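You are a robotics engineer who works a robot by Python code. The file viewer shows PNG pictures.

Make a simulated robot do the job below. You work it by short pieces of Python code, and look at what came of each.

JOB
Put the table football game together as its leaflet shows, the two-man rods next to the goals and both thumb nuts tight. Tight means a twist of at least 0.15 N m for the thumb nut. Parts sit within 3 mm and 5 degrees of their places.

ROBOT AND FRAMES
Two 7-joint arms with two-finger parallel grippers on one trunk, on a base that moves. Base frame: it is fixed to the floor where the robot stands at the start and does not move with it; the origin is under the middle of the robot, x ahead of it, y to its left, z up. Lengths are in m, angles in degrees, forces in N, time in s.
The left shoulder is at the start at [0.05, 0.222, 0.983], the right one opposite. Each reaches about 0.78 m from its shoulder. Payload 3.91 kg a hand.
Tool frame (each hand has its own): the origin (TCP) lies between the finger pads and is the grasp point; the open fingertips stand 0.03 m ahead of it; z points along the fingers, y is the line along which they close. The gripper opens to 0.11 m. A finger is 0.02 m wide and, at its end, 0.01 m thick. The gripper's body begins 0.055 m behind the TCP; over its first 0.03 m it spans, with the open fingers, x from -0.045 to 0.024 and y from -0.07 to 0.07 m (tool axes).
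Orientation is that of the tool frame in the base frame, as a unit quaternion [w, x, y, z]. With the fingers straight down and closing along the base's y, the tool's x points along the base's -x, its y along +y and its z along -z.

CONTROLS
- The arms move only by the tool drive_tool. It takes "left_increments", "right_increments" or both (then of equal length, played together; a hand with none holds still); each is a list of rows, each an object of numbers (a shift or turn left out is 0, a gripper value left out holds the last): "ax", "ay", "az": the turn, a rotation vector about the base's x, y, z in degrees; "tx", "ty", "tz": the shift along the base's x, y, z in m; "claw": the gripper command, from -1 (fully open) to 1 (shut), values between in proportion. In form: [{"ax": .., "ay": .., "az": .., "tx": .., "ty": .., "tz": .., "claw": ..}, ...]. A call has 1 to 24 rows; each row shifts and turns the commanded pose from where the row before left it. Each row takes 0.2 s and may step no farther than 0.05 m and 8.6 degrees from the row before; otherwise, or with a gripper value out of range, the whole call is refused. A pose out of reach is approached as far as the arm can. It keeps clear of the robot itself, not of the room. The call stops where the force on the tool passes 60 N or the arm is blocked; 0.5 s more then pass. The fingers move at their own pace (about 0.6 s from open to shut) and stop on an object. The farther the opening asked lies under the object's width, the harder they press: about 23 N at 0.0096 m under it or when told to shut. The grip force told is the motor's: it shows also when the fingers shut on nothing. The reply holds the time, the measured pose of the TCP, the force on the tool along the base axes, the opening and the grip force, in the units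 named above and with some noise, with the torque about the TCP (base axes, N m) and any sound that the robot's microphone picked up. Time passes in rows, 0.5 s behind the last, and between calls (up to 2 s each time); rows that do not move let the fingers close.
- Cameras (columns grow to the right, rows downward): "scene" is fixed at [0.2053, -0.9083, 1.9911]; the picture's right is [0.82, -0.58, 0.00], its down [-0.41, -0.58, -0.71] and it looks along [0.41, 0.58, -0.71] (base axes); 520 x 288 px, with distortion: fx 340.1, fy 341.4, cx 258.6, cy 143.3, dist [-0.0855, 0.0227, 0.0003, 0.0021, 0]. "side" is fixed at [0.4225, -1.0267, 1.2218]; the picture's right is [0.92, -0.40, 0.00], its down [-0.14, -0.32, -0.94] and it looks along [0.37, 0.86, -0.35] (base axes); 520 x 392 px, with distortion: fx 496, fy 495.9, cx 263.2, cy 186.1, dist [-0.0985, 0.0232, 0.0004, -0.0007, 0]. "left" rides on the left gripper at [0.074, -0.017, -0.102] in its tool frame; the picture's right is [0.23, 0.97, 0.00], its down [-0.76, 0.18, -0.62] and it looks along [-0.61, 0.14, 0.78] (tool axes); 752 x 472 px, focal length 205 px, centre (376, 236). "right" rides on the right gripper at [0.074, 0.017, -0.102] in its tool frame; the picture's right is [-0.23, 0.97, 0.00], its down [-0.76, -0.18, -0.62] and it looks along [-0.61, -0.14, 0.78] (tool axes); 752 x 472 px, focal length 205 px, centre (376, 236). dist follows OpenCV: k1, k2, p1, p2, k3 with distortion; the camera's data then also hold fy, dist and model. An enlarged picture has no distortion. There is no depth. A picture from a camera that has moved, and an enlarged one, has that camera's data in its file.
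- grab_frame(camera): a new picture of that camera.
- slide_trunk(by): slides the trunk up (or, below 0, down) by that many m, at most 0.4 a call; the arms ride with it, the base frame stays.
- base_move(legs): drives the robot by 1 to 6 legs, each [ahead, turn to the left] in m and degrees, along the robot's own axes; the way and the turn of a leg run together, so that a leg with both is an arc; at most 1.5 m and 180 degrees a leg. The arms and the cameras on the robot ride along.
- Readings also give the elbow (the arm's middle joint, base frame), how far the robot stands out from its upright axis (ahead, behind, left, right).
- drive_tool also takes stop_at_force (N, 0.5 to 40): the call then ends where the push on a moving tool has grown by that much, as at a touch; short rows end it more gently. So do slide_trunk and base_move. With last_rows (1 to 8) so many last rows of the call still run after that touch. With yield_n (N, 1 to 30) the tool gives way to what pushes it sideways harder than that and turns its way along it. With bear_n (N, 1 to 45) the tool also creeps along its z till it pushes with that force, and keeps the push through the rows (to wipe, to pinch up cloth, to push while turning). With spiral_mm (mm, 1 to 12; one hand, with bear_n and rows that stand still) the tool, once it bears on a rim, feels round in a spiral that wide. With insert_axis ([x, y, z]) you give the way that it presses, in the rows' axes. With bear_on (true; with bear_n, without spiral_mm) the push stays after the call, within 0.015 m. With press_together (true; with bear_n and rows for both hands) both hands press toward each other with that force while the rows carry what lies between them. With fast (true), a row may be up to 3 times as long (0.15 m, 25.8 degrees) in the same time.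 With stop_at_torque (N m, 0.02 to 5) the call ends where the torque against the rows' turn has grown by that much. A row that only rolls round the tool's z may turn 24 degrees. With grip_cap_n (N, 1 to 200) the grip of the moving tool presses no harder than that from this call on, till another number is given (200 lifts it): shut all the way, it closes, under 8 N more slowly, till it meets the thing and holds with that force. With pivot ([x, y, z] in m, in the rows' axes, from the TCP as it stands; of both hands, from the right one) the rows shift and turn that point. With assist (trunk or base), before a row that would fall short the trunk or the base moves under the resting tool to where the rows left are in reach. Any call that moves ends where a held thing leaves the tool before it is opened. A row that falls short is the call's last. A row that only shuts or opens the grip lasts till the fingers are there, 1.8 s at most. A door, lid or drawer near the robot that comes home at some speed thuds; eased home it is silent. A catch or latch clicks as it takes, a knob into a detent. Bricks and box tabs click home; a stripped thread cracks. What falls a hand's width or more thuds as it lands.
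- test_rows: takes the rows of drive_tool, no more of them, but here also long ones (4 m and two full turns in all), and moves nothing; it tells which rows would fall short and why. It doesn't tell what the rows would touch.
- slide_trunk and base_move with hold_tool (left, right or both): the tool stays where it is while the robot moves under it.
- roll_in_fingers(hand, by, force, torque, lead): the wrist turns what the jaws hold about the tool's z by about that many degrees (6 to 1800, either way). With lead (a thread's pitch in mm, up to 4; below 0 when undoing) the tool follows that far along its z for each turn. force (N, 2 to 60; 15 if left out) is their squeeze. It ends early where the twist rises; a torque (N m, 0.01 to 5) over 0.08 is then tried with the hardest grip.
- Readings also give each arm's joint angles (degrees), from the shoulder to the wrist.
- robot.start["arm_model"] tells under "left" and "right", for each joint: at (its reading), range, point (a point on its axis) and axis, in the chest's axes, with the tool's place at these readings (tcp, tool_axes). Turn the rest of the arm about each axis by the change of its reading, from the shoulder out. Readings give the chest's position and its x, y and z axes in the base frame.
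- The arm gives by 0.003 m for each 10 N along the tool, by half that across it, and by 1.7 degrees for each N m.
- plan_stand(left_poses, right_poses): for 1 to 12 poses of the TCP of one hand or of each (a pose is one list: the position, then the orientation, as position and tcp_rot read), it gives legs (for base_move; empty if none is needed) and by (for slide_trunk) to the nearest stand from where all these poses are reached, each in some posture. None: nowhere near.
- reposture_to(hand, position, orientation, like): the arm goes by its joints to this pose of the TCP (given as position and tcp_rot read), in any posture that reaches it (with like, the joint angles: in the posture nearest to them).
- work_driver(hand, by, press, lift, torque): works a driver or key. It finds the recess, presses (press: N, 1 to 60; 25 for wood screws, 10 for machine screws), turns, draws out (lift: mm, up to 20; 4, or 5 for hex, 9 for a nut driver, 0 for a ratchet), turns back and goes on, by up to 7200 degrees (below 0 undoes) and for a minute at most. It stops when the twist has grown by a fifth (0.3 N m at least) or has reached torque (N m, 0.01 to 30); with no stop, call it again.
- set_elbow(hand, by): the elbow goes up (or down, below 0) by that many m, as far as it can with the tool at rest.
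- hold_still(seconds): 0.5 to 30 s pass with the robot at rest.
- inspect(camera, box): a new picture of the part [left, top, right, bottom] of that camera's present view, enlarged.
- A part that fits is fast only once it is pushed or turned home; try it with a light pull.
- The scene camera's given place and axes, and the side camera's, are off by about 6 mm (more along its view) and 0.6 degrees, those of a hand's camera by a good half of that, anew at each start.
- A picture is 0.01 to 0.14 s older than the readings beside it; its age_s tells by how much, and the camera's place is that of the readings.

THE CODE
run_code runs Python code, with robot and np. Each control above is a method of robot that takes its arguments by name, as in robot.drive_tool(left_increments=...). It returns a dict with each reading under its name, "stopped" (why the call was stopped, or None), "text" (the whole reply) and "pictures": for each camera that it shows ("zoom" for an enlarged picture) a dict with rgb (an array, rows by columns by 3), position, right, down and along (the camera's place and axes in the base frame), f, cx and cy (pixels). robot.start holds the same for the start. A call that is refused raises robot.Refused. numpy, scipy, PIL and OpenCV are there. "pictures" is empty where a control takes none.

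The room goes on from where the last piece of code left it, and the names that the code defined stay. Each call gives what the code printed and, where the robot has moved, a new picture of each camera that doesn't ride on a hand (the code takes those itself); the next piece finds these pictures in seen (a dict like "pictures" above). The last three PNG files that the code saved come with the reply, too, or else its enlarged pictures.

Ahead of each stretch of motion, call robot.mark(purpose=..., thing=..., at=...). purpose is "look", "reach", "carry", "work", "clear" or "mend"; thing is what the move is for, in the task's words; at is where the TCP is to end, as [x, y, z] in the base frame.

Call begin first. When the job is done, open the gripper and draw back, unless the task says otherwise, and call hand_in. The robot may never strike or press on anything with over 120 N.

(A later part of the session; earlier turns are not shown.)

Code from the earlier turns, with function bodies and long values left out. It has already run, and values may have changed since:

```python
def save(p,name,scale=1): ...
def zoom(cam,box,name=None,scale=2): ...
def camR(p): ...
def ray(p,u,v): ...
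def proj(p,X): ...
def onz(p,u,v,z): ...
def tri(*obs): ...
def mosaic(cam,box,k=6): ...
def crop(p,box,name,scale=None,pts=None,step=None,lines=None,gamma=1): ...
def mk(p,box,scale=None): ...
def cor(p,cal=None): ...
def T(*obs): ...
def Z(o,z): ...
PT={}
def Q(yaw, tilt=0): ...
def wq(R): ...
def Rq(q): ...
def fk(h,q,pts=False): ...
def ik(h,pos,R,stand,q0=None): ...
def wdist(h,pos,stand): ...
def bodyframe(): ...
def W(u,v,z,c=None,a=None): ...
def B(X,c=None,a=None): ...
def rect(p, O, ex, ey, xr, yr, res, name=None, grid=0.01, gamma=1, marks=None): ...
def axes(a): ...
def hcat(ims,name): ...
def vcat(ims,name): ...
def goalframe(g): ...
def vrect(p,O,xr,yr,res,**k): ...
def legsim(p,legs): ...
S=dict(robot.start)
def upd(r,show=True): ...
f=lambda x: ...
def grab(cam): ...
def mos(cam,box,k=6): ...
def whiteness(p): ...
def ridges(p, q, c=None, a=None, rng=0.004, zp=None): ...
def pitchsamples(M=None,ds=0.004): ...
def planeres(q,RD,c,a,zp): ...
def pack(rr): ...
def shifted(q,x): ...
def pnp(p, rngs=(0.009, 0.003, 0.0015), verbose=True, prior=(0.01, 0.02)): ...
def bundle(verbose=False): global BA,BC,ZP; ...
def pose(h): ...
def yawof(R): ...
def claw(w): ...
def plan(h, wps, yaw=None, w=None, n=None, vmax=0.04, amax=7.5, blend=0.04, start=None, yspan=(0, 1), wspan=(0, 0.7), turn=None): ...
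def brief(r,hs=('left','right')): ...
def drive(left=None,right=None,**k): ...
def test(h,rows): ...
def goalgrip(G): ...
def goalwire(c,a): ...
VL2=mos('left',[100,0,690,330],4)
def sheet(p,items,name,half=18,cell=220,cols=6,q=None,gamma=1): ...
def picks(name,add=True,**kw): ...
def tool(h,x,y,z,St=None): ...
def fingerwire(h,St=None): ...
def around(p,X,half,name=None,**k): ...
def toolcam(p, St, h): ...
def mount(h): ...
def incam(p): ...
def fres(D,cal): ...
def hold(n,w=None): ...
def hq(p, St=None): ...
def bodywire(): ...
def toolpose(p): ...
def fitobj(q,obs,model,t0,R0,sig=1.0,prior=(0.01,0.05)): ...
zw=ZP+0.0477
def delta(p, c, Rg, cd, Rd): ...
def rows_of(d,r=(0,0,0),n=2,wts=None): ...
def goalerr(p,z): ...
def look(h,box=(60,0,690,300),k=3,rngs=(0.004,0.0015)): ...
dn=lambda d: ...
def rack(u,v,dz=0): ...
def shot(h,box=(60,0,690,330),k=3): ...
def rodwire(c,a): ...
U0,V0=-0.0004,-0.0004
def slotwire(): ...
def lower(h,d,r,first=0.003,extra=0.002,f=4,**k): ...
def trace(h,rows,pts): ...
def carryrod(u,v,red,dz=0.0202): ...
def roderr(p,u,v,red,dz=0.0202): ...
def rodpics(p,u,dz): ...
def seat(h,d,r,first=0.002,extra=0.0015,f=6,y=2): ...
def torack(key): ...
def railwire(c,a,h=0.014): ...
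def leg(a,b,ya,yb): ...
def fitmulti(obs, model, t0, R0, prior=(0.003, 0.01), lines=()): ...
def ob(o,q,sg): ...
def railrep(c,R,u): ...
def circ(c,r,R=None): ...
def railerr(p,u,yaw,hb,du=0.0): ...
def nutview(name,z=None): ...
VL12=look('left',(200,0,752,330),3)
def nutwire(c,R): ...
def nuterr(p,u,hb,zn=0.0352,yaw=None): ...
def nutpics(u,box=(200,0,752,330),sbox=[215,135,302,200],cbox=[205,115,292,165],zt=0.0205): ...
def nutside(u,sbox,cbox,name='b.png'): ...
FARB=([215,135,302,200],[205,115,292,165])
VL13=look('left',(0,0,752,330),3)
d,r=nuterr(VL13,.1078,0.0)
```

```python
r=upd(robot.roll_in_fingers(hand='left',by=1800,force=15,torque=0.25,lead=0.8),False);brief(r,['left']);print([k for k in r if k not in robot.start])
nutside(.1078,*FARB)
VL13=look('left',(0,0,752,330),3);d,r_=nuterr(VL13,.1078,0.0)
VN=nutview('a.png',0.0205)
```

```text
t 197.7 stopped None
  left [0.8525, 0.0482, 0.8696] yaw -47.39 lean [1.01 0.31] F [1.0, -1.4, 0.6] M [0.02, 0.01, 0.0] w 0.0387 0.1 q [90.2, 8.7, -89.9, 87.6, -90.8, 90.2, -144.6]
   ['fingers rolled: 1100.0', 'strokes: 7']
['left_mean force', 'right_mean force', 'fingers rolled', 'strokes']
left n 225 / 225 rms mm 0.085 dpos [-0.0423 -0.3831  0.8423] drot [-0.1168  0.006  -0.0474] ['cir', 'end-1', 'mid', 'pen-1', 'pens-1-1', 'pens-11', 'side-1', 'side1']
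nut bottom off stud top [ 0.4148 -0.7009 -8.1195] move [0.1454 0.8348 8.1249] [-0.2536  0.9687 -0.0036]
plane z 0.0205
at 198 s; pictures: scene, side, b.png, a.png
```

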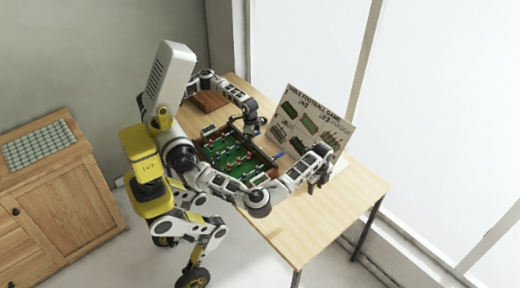

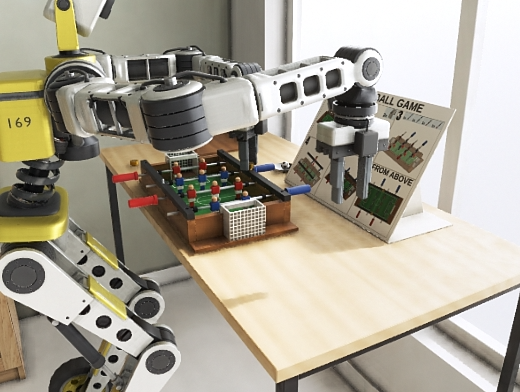

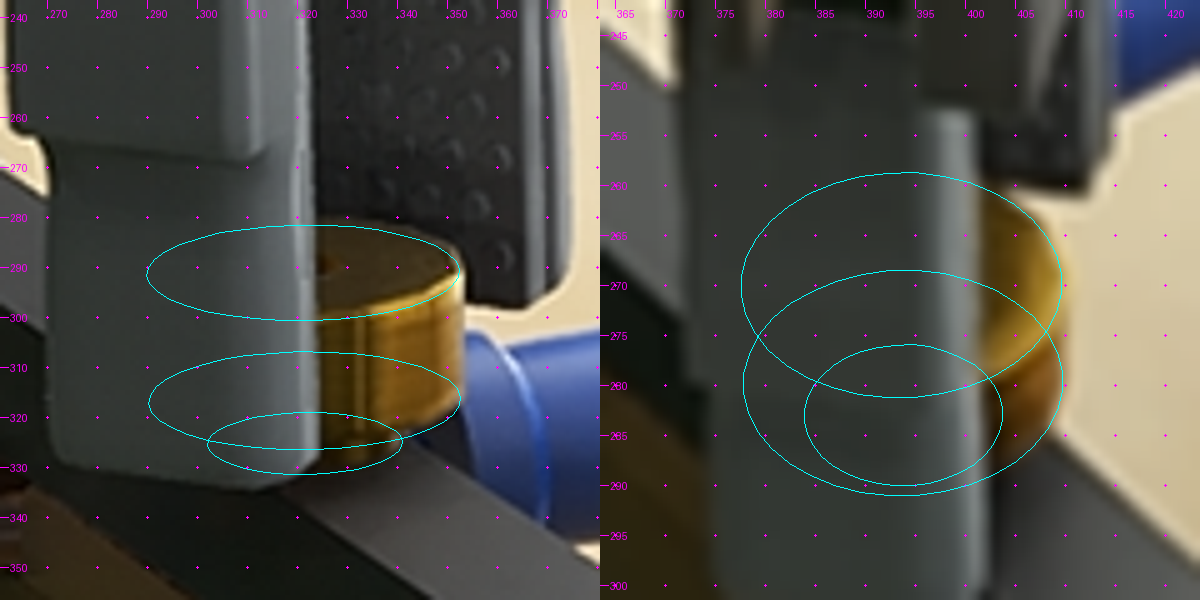

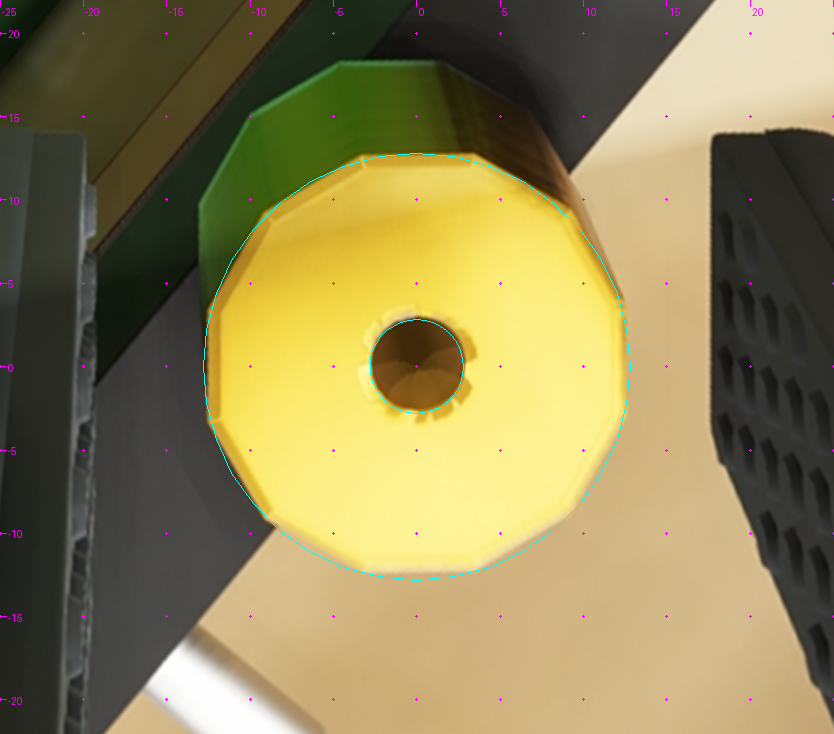

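```python
print(r['text']);print({k:v for k,v in r.items() if k not in('text','pictures') and not k.startswith(('left','right'))})
```

```text
t: 197.7
left_position: [0.8525, 0.0482, 0.8696]
left_tcp_rot: [0.007, 0.402, 0.916, 0.006]
left_contact_force: [1.0, -1.4, 0.6]
left_mean force: [0.04, 0.11, 0.24]
left_moment: [0.02, 0.01, 0.0]
left_gripper_width: 0.0387
left_gripper_force: 0.1
left_joint angles: [90.2, 8.7, -89.9, 87.6, -90.8, 90.2, -144.6]
left_elbow: [0.7941, 0.3322, 1.0582]
right_position: [0.8609, -0.3804, 0.9406]
right_tcp_rot: [0.0, 0.69, 0.724, 0.002]
right_contact_force: [-0.4, -0.3, 0.1]
right_mean force: [0.15, 0.0, -0.06]
right_moment: [0.02, 0.01, 0.02]
right_gripper_width: 0.0398
right_gripper_force: 0.0
right_joint angles: [99.3, 67.7, -89.1, 77.8, -88.4, 99.9, -86.5]
right_elbow: [0.5756, -0.3926, 1.078]
trunk travel left (down, up): [-0.3, 0.182]
robot x, y, heading: [0.4265, 0.1099, -4.0]
stands out: [0.521, 0.293, 0.299, 0.546]
chest position: [0.4296, 0.109, 1.0586]
chest axes: [[0.9977, -0.0681, 0.0], [0.0681, 0.9977, 0.0], [0.0, 0.0, 1.0]]
fingers rolled: 1100.0
strokes: 7
{'stopped': None, 't': 197.7, 'trunk travel left (down, up)': [-0.3, 0.182], 'robot x, y, heading': [0.4265, 0.1099, -4.0], 'stands out': [0.521, 0.293, 0.299, 0.546], 'chest position': [0.4296, 0.109, 1.0586], 'chest axes': [[0.9977, -0.0681, 0.0], [0.0681, 0.9977, 0.0], [0.0, 0.0, 1.0]], 'fingers rolled': 1100.0, 'strokes': 7}
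at 198 s; pictures: none, as the robot has not moved
```

```python
r=upd(robot.roll_in_fingers(hand='left',by=1000,force=15,torque=0.25,lead=0.8),False);brief(r,['left']);print({k:v for k,v in r.items() if k not in robot.start})
nutside(.1078,*FARB)
VL13=look('left',(0,0,752,330),3);d,r_=nuterr(VL13,.1078,0.0)
VN=nutview('a.png',0.0205)
```

```text
t 247.4 stopped the twist at the wrist rose to the torque asked for
  left [0.8528, 0.0491, 0.87] yaw 114.49 lean [ 0.61 -0.12] F [0.8, 0.8, -0.9] M [0.0, -0.01, 0.01] w 0.0395 0.1 q [88.5, 8.9, -88.0, 87.5, -92.0, 91.6, 17.1]
   ['fingers rolled: 369.0', 'strokes: 6', 'stopped: the twist at the wrist rose to the torque asked for']
{'left_mean force': [0.36, 0.0, -0.02], 'right_mean force': [-0.04, 0.06, 0.08], 'fingers rolled': 369.0, 'strokes': 6}
left n 221 / 221 rms mm 0.094 dpos [ 1.2825 -0.6579  1.4243] drot [-0.0474  0.0946 -0.0079] ['cir', 'end-1', 'mid', 'pen-1', 'pen1', 'pens-1-1', 'pens-11', 'pens11', 'side-1']
nut bottom off stud top [ 0.0242 -0.6911 -8.6324] move [0.3211 0.6888 8.6345] [ 0.0004  0.6189 -0.0013]
plane z 0.0205
at 247 s; pictures: scene, side, b.png, a.png
```

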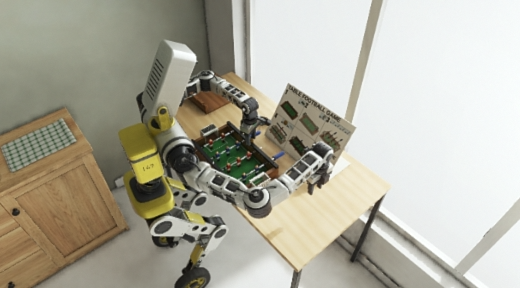

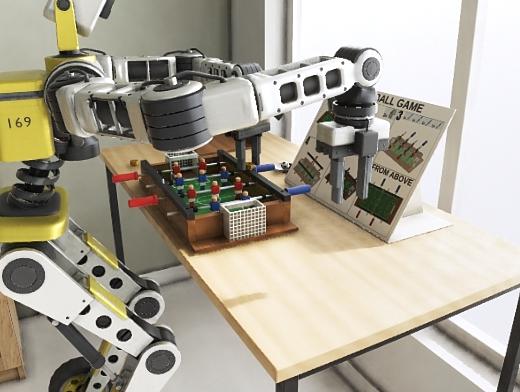

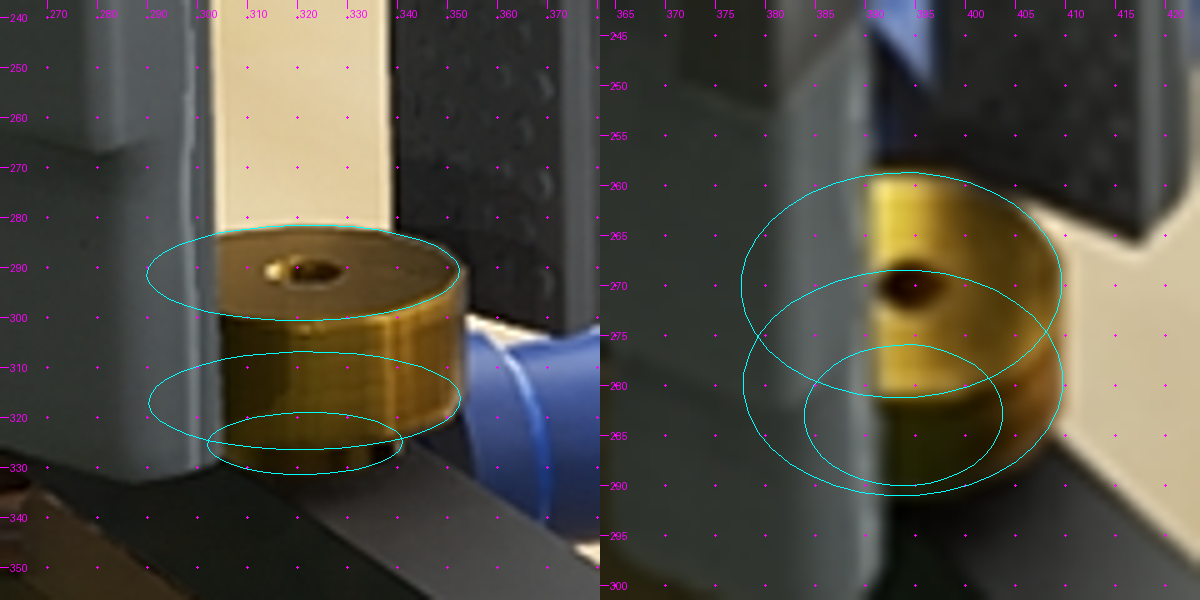

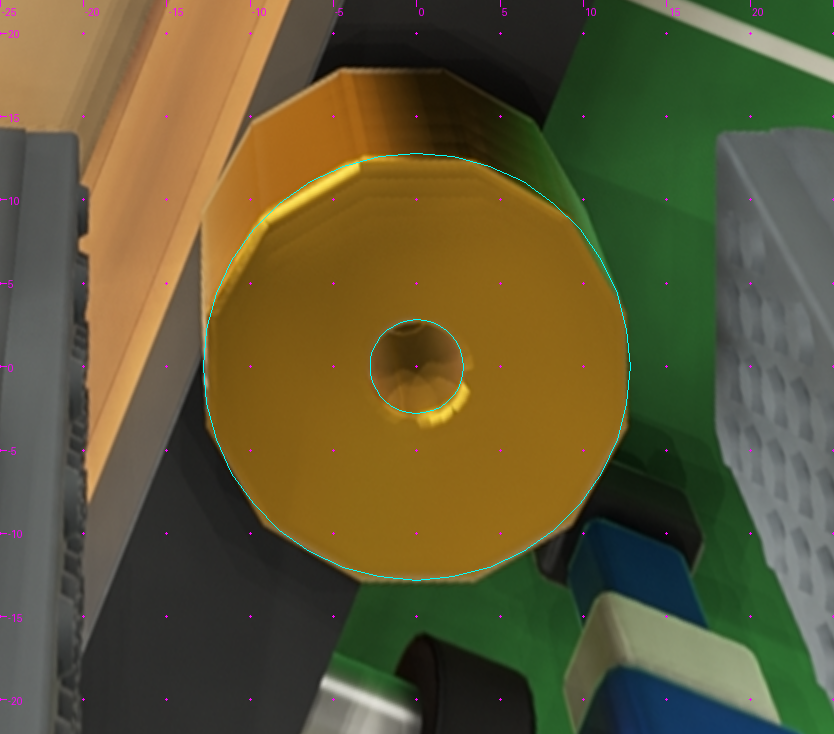

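```python
robot.mark(purpose='clear',thing='thumb nut',at=[0.8528,0.0491,0.92])
drive(left=rows_of([0,0,0.05],wts=[1,2,2,1]))
N1=PT['nut1'].copy()
robot.mark(purpose='reach',thing='thumb nut',at=[float(N1[0]),float(N1[1]),0.796])
r=upd(robot.base_move(legs=[[-0.09,0]]),False);brief(r);print(r['robot x, y, heading'])
rect(cor(VL2),N1,[1,0,0],[0,1,0],(-.025,.025),(-.025,.025),.0001,'a.png',grid=.005)
```

```text
t 248.7 stopped None
  left [0.8541, 0.0482, 0.9207] yaw 114.49 lean [ 0.61 -0.12] F [-0.1, -0.4, -0.6] M [0.02, 0.0, 0.04] w 0.0395 0.0 q [93.4, 8.2, -84.2, 86.1, -87.6, 96.3, 16.6]
   ["left joints allow a turn about the tool's z of: [180.0, -150.0]"]
t 250.0 stopped None
  left [0.7658, 0.0544, 0.9214] yaw 114.40 lean [ 0.61 -0.12] F [0.0, 0.4, 0.1] M [0.01, 0.01, 0.0] w 0.0395 0.1 q [93.3, 8.2, -84.3, 86.1, -87.7, 96.2, 16.7]
  right [0.7715, -0.3754, 0.9402] yaw -87.25 lean [0.08 0.08] F [0.3, 0.2, -0.2] M [0.02, 0.0, -0.02] w 0.0398 0.0 q [99.3, 67.7, -89.1, 77.8, -88.4, 100.1, -86.4]
[0.3451, 0.1105, -3.9]
at 250 s; pictures: scene, side, a.png
```

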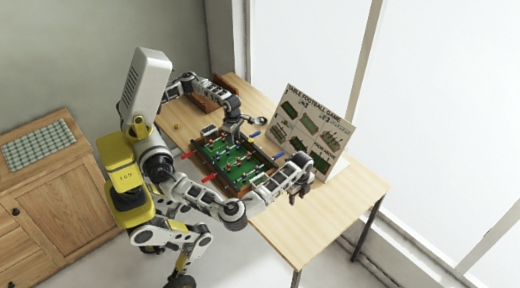

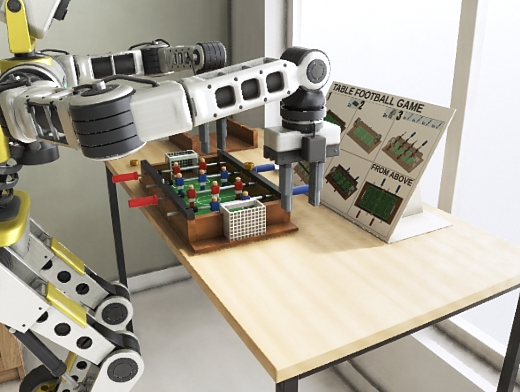

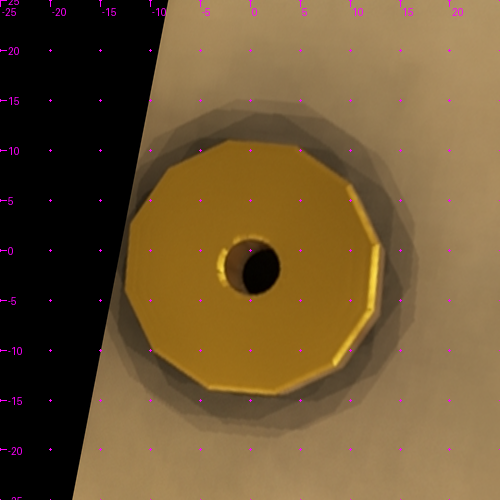

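```python
p=pose('left')[0];gN=N1+[0,0,0.0205]
rowsL=plan('left',[[gN[0],gN[1],0.905],gN+[0,0,0.016]],115,blend=0.045,vmax=0.04,yspan=(0,0.7));test('left',rowsL)
drive(left=rowsL);print(gN)
VN=nutview('a.png')
```

```text
left 15 every row is in reach
t 254.0 stopped None
  left [0.6315, 0.4294, 0.8093] yaw 115.00 lean [-0.04  0.16] F [0.1, -1.1, 0.2] M [0.0, -0.02, -0.02] w 0.0395 0.1 q [72.1, 92.8, -87.5, 136.9, -100.8, 79.0, -15.9]
   ["left joints allow a turn about the tool's z of: [150.0, -180.0]"]
[0.6326 0.4303 0.7957]
plane z 0.03400000000000003
at 254 s; pictures: scene, side, a.png
```

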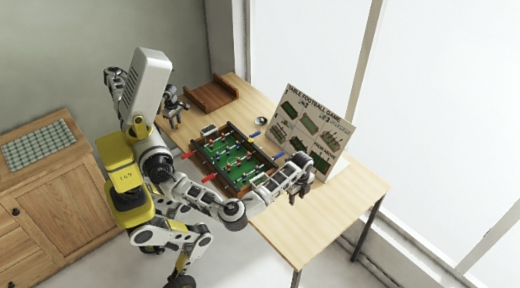

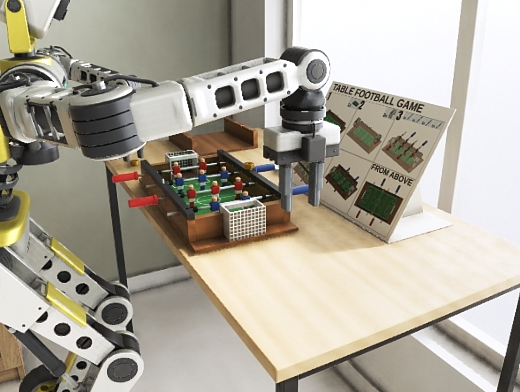

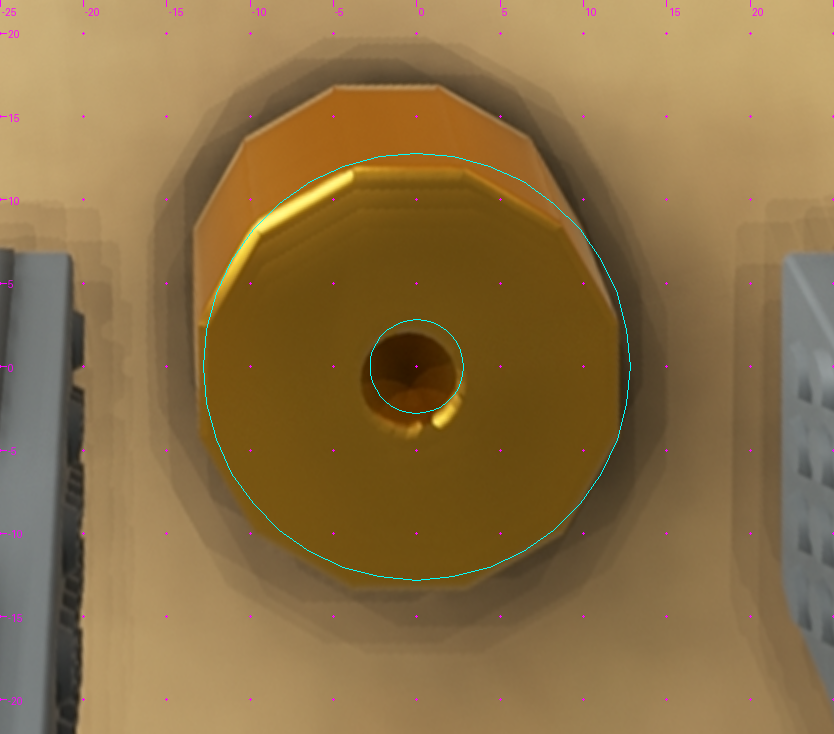

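```python
drive(left=rows_of([0.0001,0.0004,-0.0140],wts=[2,2,1])+hold(1)+hold(2,0.0),grip_cap_n=7)
zt=S['left_position'][2]-0.7753
VN=nutview('a.png')
p=pose('left')[0];t=W(U0-.1078,V0+0.0003,0.8433+0.0147+zt+0.004)
rowsL=plan('left',[[p[0],p[1],0.90],[t[0],t[1],0.90],t],115,blend=[0.04,0.015],vmax=0.035);test('left',rowsL)
```

```text
t 256.5 stopped None
  left [0.6321, 0.4302, 0.795] yaw 115.00 lean [-0.04  0.16] F [0.8, -0.4, 0.6] M [0.0, 0.01, 0.01] w 0.0248 6.5 q [70.5, 92.1, -88.7, 136.2, -102.9, 77.0, -15.5]
   ["left joints allow a turn about the tool's z of: [150.0, -180.0]"]
plane z 0.01970000000000005
left 17 every row is in reach
at 257 s; pictures: scene, side, a.png
```

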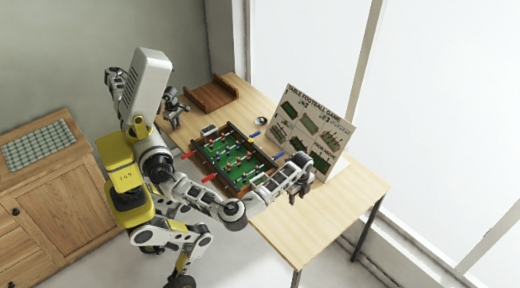

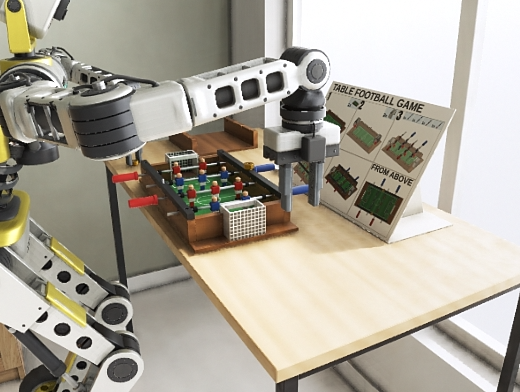

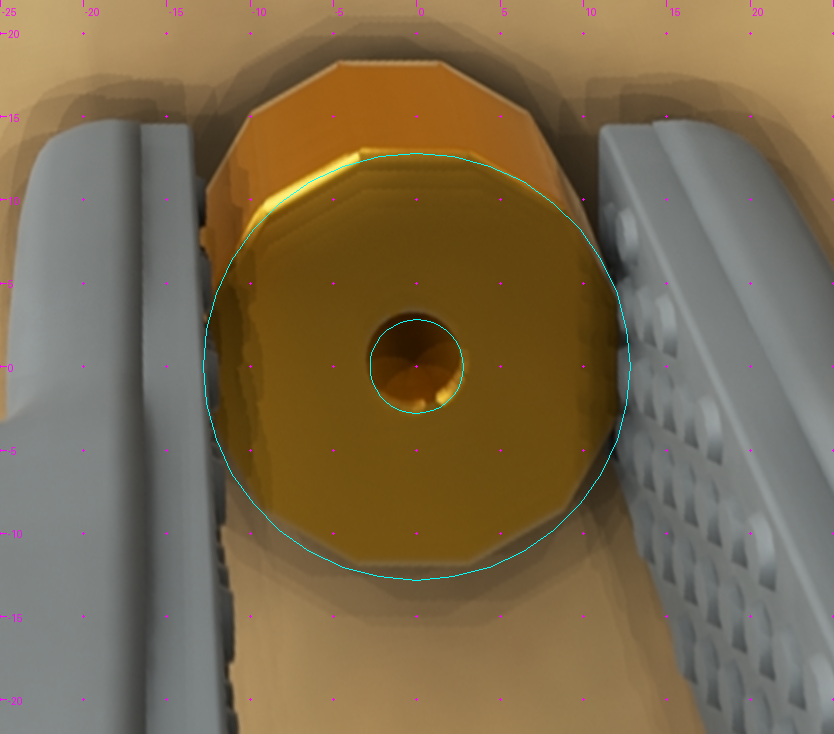

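```python
robot.mark(purpose='carry',thing='thumb nut',at=[float(t[0]),float(t[1]),0.876])
drive(left=hold(1)+rowsL,grip_cap_n=16);print(t)
NEARB=([125,150,212,215],[175,130,262,180])
VL13=nutpics(-.1078,(0,0,752,330),*NEARB,zt=0.0202);d,r=nuterr(VL13,-.1078,0.002,zn=0.0349)
```

```text
t 260.5 stopped None
  left [0.6386, 0.0363, 0.8838] yaw 115.00 lean [-0.04  0.16] F [-0.5, 0.4, -0.3] M [0.04, -0.04, 0.02] w 0.0246 13.5 q [89.4, 4.7, -86.8, 108.0, -89.6, 93.3, 42.3]
   ["left joints allow a turn about the tool's z of: [210.0, -130.0]"]
[0.637  0.0388 0.8817]
left n 258 / 258 rms mm 0.114 dpos [ 0.1269 -1.0667  0.4798] drot [-0.1069 -0.0621 -0.1232] ['cir', 'end1', 'mid', 'pen1', 'pens1-1', 'pens11', 'side-1', 'side1']
nut bottom off stud top [ 1.098  -3.1202  5.3422] move [-1.279   3.1672 -3.342 ] [-0.1748 -0.0405  0.0001]
at 261 s; pictures: scene, side, b.png
```

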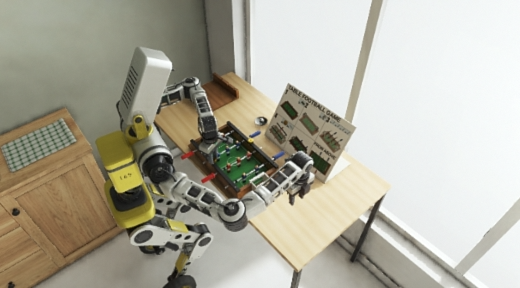

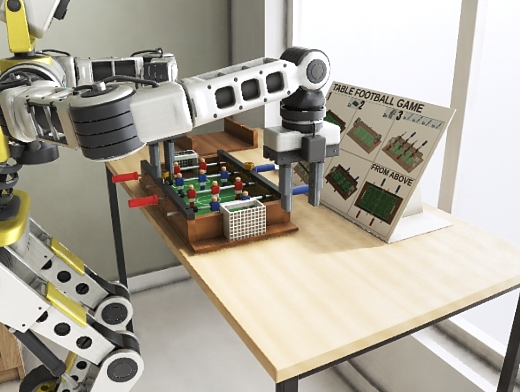

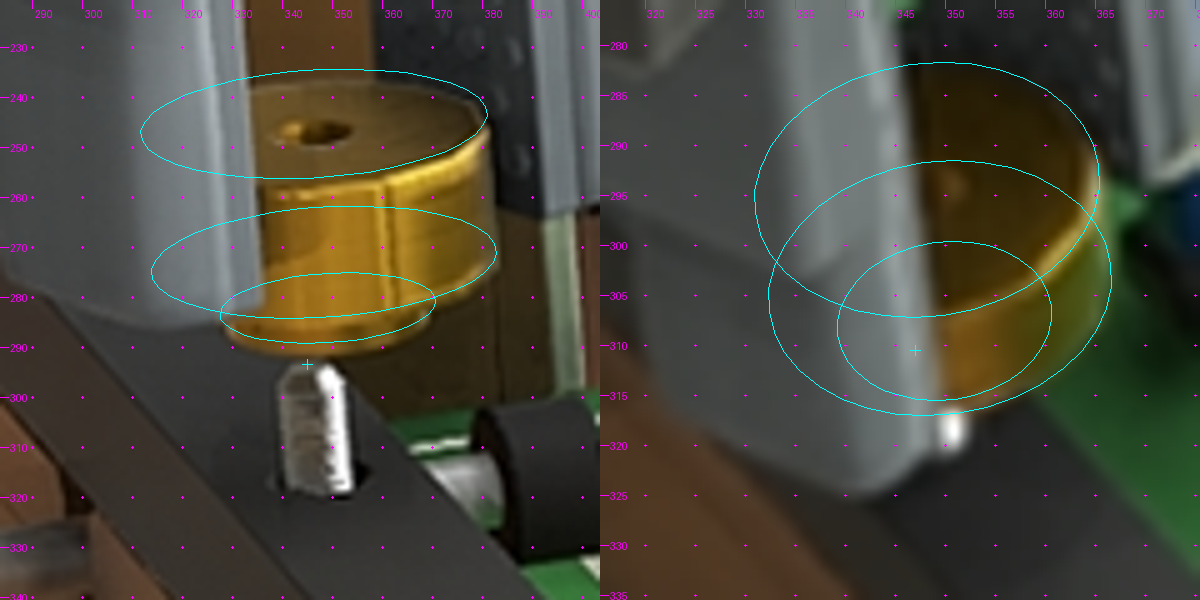

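```python
drive(left=rows_of([-0.0007,0.0018,-0.001],r*0.5,1))
VL13=nutpics(-.1078,(0,0,752,330),*NEARB,zt=0.0208);d,r=nuterr(VL13,-.1078,0.0,zn=0.0355)
```

```text
t 261.0 stopped None
  left [0.6383, 0.0403, 0.8831] yaw 115.00 lean [ 0. -0.] F [0.7, 0.3, -1.1] M [-0.02, 0.03, 0.01] w 0.0246 13.9 q [89.3, 5.3, -86.8, 108.7, -89.6, 93.3, 42.4]
   ["left joints allow a turn about the tool's z of: [210.0, -130.0]"]
left n 259 / 259 rms mm 0.113 dpos [ 1.1701 -0.7232 -0.8617] drot [-0.1579 -0.0532 -0.043 ] ['cir', 'end1', 'mid', 'pen1', 'pens1-1', 'pens11', 'side-1', 'side1']
nut bottom off stud top [ 1.0124 -0.0579  4.6639] move [-1.0299  0.0969 -4.6638] [-0.1457 -0.0256  0.    ]
at 261 s; pictures: scene, side, b.png
```

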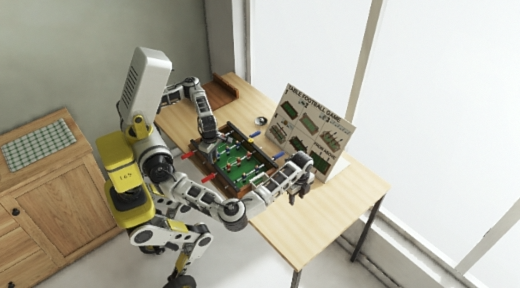

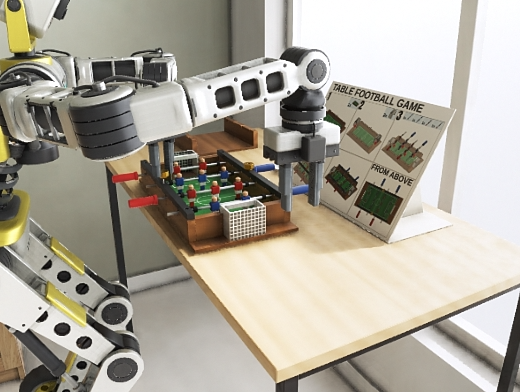

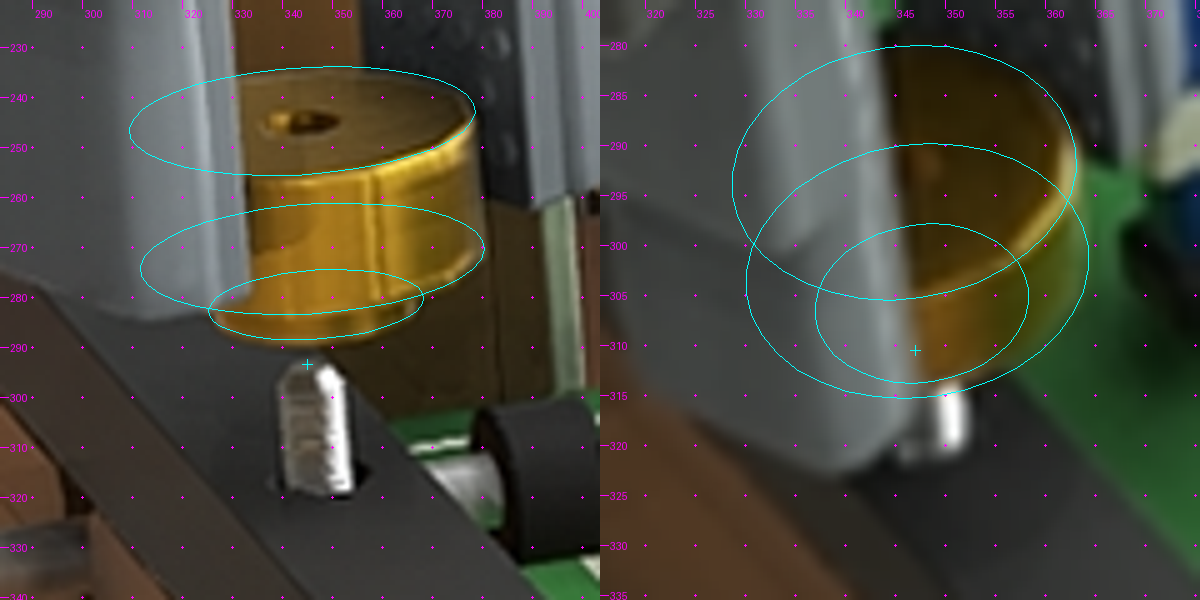

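```python
drive(left=rows_of([-0.0008,-0.0001,-0.003],n=2))
VL13=nutpics(-.1078,(0,0,752,330),*NEARB,zt=0.0208);d,r=nuterr(VL13,-.1078,0.0,zn=0.0355)
if np.hypot(*d[:2])<0.0009:
    drive(left=rows_of([d[0]*.4,d[1]*.4,d[2]-0.0055],n=6),stop_at_force=3)
    VL13=nutpics(-.1078,(0,0,752,330),*NEARB,zt=0.0208);d,r=nuterr(VL13,-.1078,0.0,zn=0.0355)
```

```text
t 261.8 stopped None
  left [0.6363, 0.0386, 0.8791] yaw 115.00 lean [-0.04  0.16] F [0.0, -0.2, -0.6] M [0.03, -0.03, 0.01] w 0.0246 14.0 q [89.0, 5.1, -87.2, 108.9, -90.0, 93.0, 42.8]
   ["left joints allow a turn about the tool's z of: [210.0, -130.0]"]
left n 256 / 256 rms mm 0.114 dpos [ 1.8847 -1.1151  0.7271] drot [-0.1852 -0.1332 -0.0449] ['cir', 'end1', 'mid', 'pen1', 'pens1-1', 'pens11', 'side-1', 'side1']
nut bottom off stud top [-1.1695 -0.2563  0.7394] move [ 1.1293  0.4423 -0.7392] [-0.2054 -0.0416  0.0001]
at 262 s; pictures: scene, side, b.png
```

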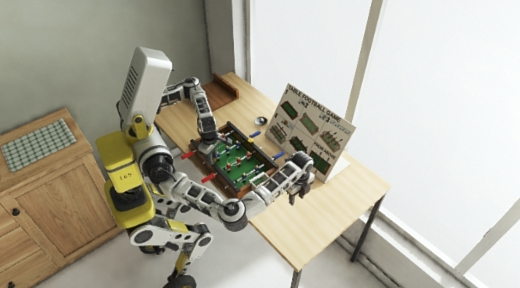

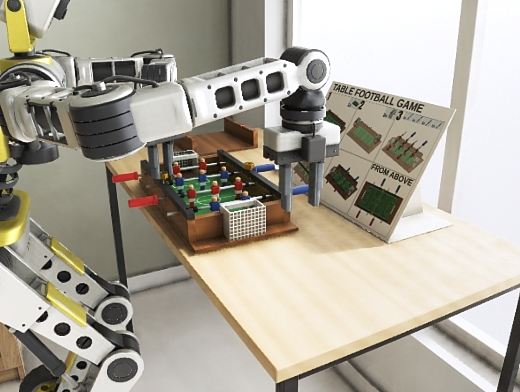

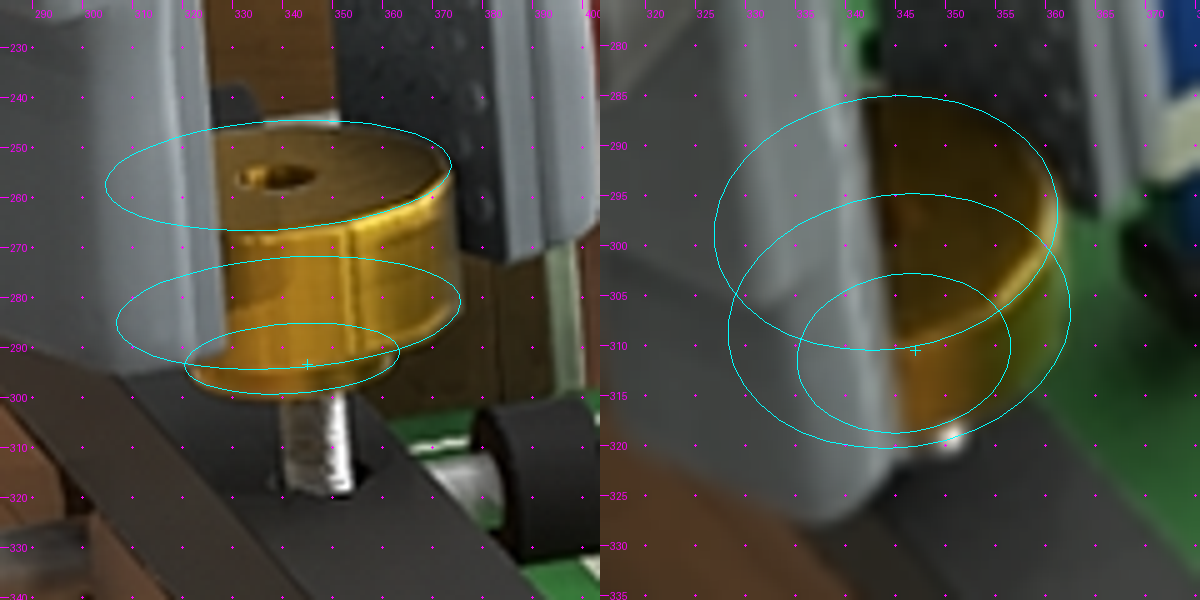

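```python
drive(left=rows_of([0.0008,0.0002,0],n=1)+rows_of([0,0,-0.0055],n=5),stop_at_force=3.5)
VL13=nutpics(-.1078,(0,0,752,330),*NEARB,zt=0.0208);d,r=nuterr(VL13,-.1078,0.0,zn=0.0355)
```

```text
t 263.2 stopped stopped in row 5 (left hand): the force on the tool changed by as much as was asked; the commanded pose now lies on the row's line, as far along as the tool got
  left [0.6373, 0.0393, 0.8788] yaw 115.00 lean [ 0.04 -0.16] F [0.5, -1.7, -0.1] M [0.02, 0.0, 0.02] w 0.0246 13.5 q [88.9, 5.5, -87.2, 109.1, -90.2, 92.8, 42.6]
   ["left joints allow a turn about the tool's z of: [210.0, -130.0]", "stopped in row 5 (left hand): the force on the tool changed by as much as was asked; the commanded pose now lies on the row's line, as far along as the tool got"]
left n 257 / 257 rms mm 0.114 dpos [ 1.0178 -0.9388 -0.2966] drot [-0.2152 -0.0337 -0.0472] ['cir', 'end1', 'mid', 'pen1', 'pens1-1', 'pens11', 'side-1', 'side1']
nut bottom off stud top [-0.2423  0.1503  0.2916] move [ 0.1999 -0.163  -0.2916] [ 0.0406 -0.0802  0.    ]
at 263 s; pictures: scene, side, b.png
```

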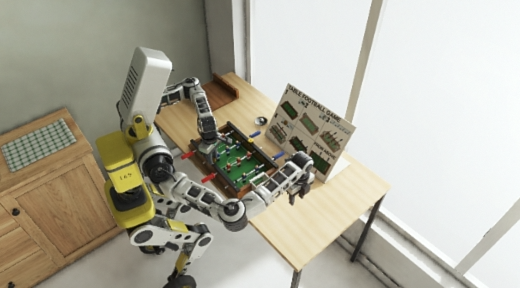

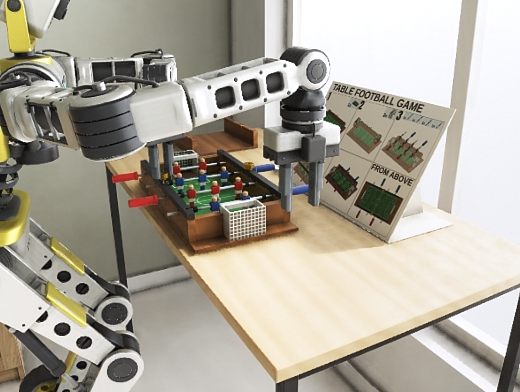

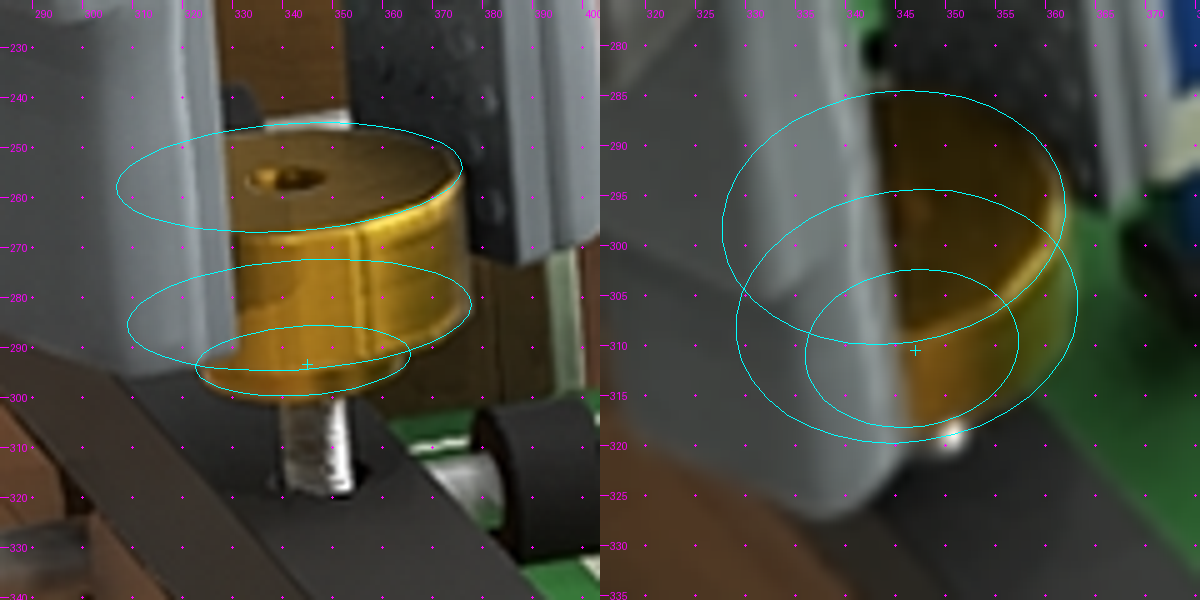

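```python
robot.mark(purpose='work',thing='thumb nut',at=[0.6375,0.039,0.874])
drive(left=hold(2),bear_n=4,spiral_mm=2,grip_cap_n=200)
VL13=nutpics(-.1078,(0,0,752,330),*NEARB,zt=0.0208);d,r=nuterr(VL13,-.1078,0.0,zn=0.0355)
VN=nutview('a.png',0.0208)
```

```text
t 266.4 stopped stopped in row 2 (left hand): it sank and bears again, or is held from two sides; the commanded pose is now the measured one
  left [0.6374, 0.0395, 0.8748] yaw 115.00 lean [ 0.04 -0.16] F [0.3, 0.8, 0.4] M [-0.02, -0.02, 0.02] w 0.0244 22.6 q [88.4, 5.3, -87.8, 108.9, -90.8, 92.3, 42.5]
   ["left joints allow a turn about the tool's z of: [210.0, -130.0]", 'the left tool went since the first touch: [-0.0003, -0.001, -0.0053]', 'stopped in row 2 (left hand): it sank and bears again, or is held from two sides; the commanded pose is now the measured one']
left n 259 / 259 rms mm 0.114 dpos [ 1.3615 -2.3242  0.0172] drot [-0.1541 -0.0343 -0.14  ] ['cir', 'end1', 'mid', 'pen1', 'pens1-1', 'pens11', 'side-1', 'side1']
nut bottom off stud top [-0.0841 -0.8229 -5.088 ] move [-0.0019  0.8143  5.0881] [ 0.019  -0.0715 -0.    ]
plane z 0.0208
at 266 s; pictures: scene, side, b.png, a.png
```

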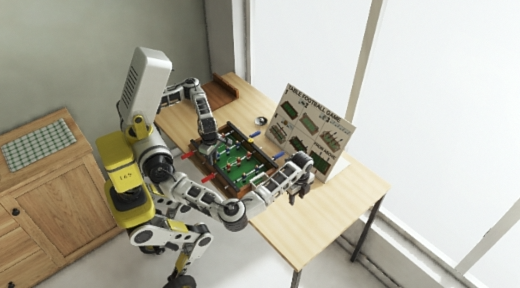

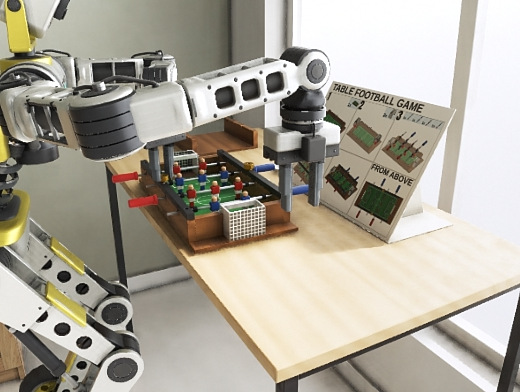

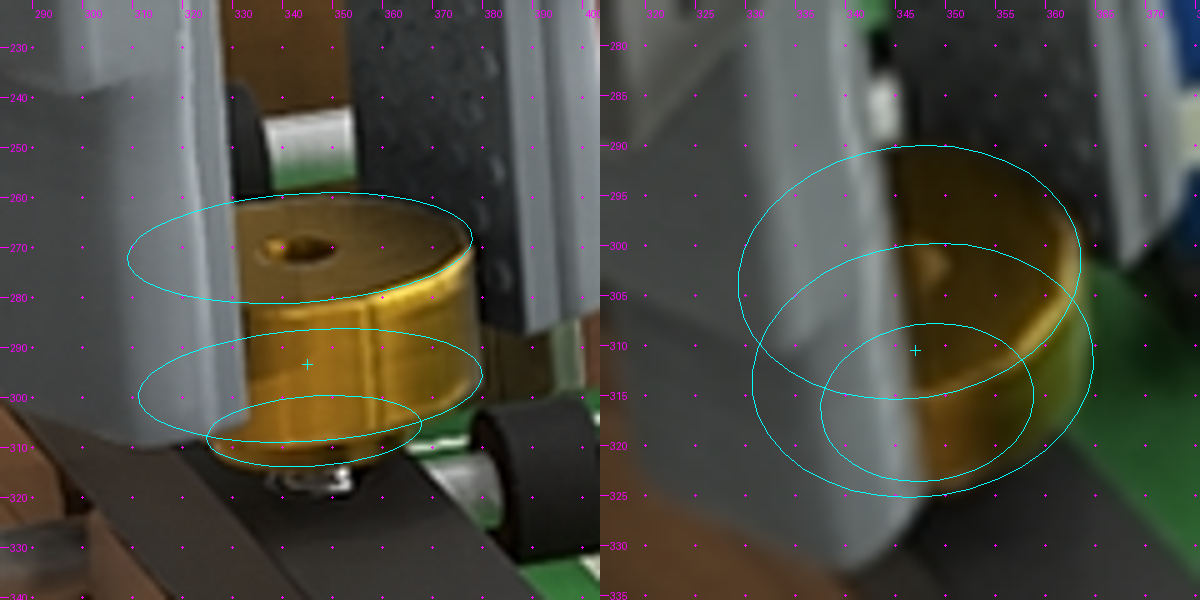

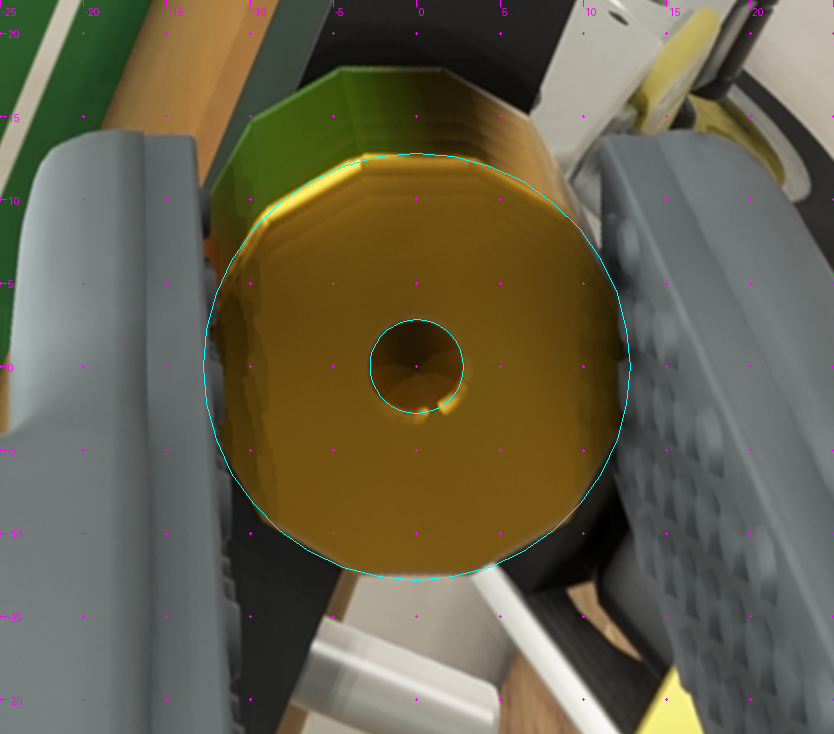

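```python
robot.mark(purpose='work',thing='thumb nut',at=[0.6375,0.039,0.870])
drive(left=[dict(az=-a) for a in(12,22,22,22,22,22,22,12)],bear_n=3)
r=upd(robot.roll_in_fingers(hand='left',by=1800,force=15,torque=0.25,lead=0.8),False);brief(r,['left'])
nutside(-.1078,*NEARB)
VL13=look('left',(0,0,752,330),3);d,r_=nuterr(VL13,-.1078,0.0,zn=0.0355)
VN=nutview('a.png',0.0208)
```

```text
t 268.6 stopped None
  left [0.6373, 0.0395, 0.8745] yaw -41.33 lean [0. 0.] F [-0.9, 1.7, 2.9] M [0.07, -0.04, 0.0] w 0.0244 22.6 q [89.1, 5.2, -88.5, 108.8, -90.4, 91.8, -113.7]
   ["left joints allow a turn about the tool's z of: [50.0, -290.0]"]
t 332.1 stopped None
  left [0.6358, 0.038, 0.8716] yaw -71.61 lean [ 0.14 -0.39] F [-0.2, 0.8, -0.3] M [-0.01, 0.02, 0.01] w 0.0386 0.1 q [89.4, 5.4, -89.2, 109.0, -90.4, 90.6, -144.0]
   ['fingers rolled: 1110.0', 'strokes: 7']
left n 225 / 225 rms mm 0.122 dpos [ 1.7048 -1.2579 -0.285 ] drot [ 0.1403  0.0387 -0.2328] ['cir', 'end-1', 'end1', 'mid', 'pen-1', 'pen1', 'pens-1-1', 'pens1-1', 'pens11', 'side1']
nut bottom off stud top [-0.1416 -0.5731 -7.3728] move [0.074  0.4118 7.3732] [ 0.2707 -0.062   0.0003]
plane z 0.0208
at 332 s; pictures: scene, side, b.png, a.png
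```

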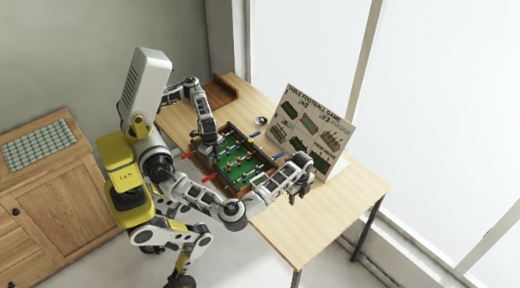

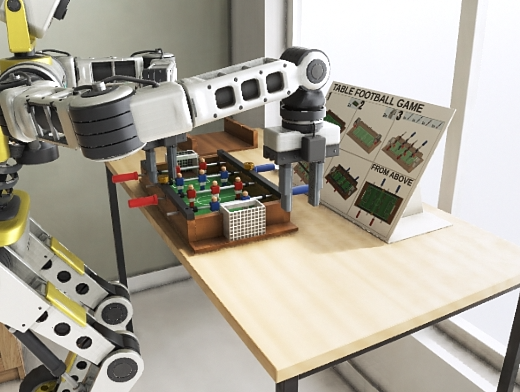

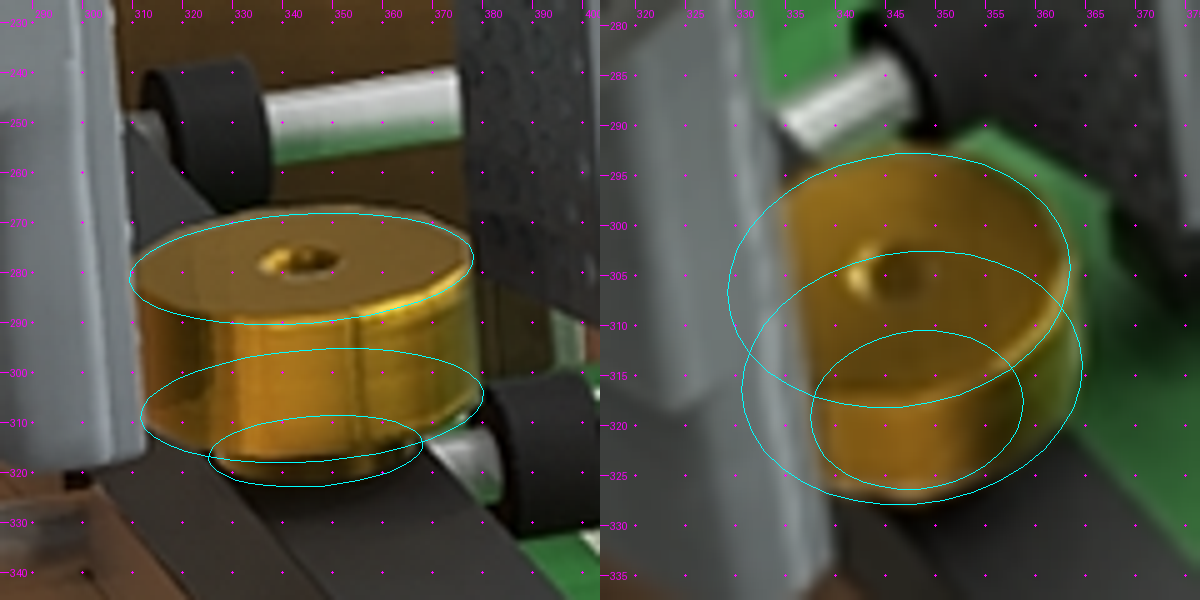

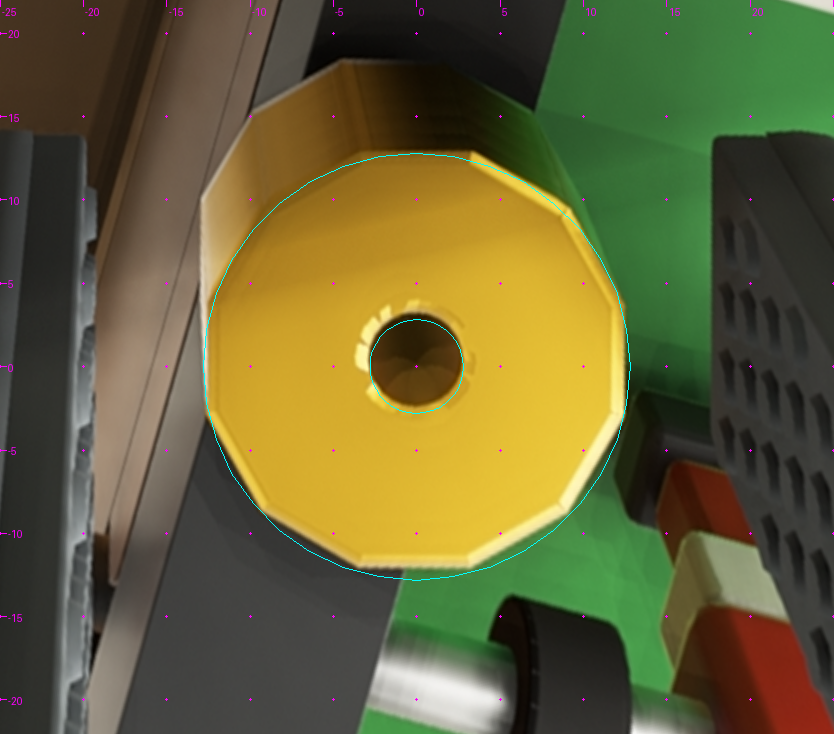

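```python
r=upd(robot.roll_in_fingers(hand='left',by=1000,force=15,torque=0.25,lead=0.8),False);brief(r,['left'])
nutside(-.1078,*NEARB)
VL13=look('left',(0,0,752,330),3);d,r_=nuterr(VL13,-.1078,0.0,zn=0.0355)
VN=nutview('a.png',0.0208)
```

```text
t 365.1 stopped the twist at the wrist rose to the torque asked for
  left [0.6357, 0.0382, 0.8712] yaw 0.11 lean [0.11 0.11] F [0.2, -0.2, -0.1] M [0.0, 0.01, 0.0] w 0.0387 0.0 q [89.0, 5.2, -89.0, 109.0, -90.8, 91.2, -72.1]
   ['fingers rolled: 270.0', 'strokes: 4', 'stopped: the twist at the wrist rose to the torque asked for']
left n 128 / 128 rms mm 0.134 dpos [ 1.1847 -0.0616  0.3851] drot [-0.0686 -0.0283 -0.042 ] ['cir', 'mid', 'pen-1', 'pen1', 'pens-1-1', 'pens-11', 'pens1-1', 'pens11']
nut bottom off stud top [-0.3791 -0.4477 -7.7929] move [0.3954 0.4711 7.7929] [-0.0077  0.0636 -0.    ]
plane z 0.0208
at 365 s; pictures: scene, side, b.png, a.png
```

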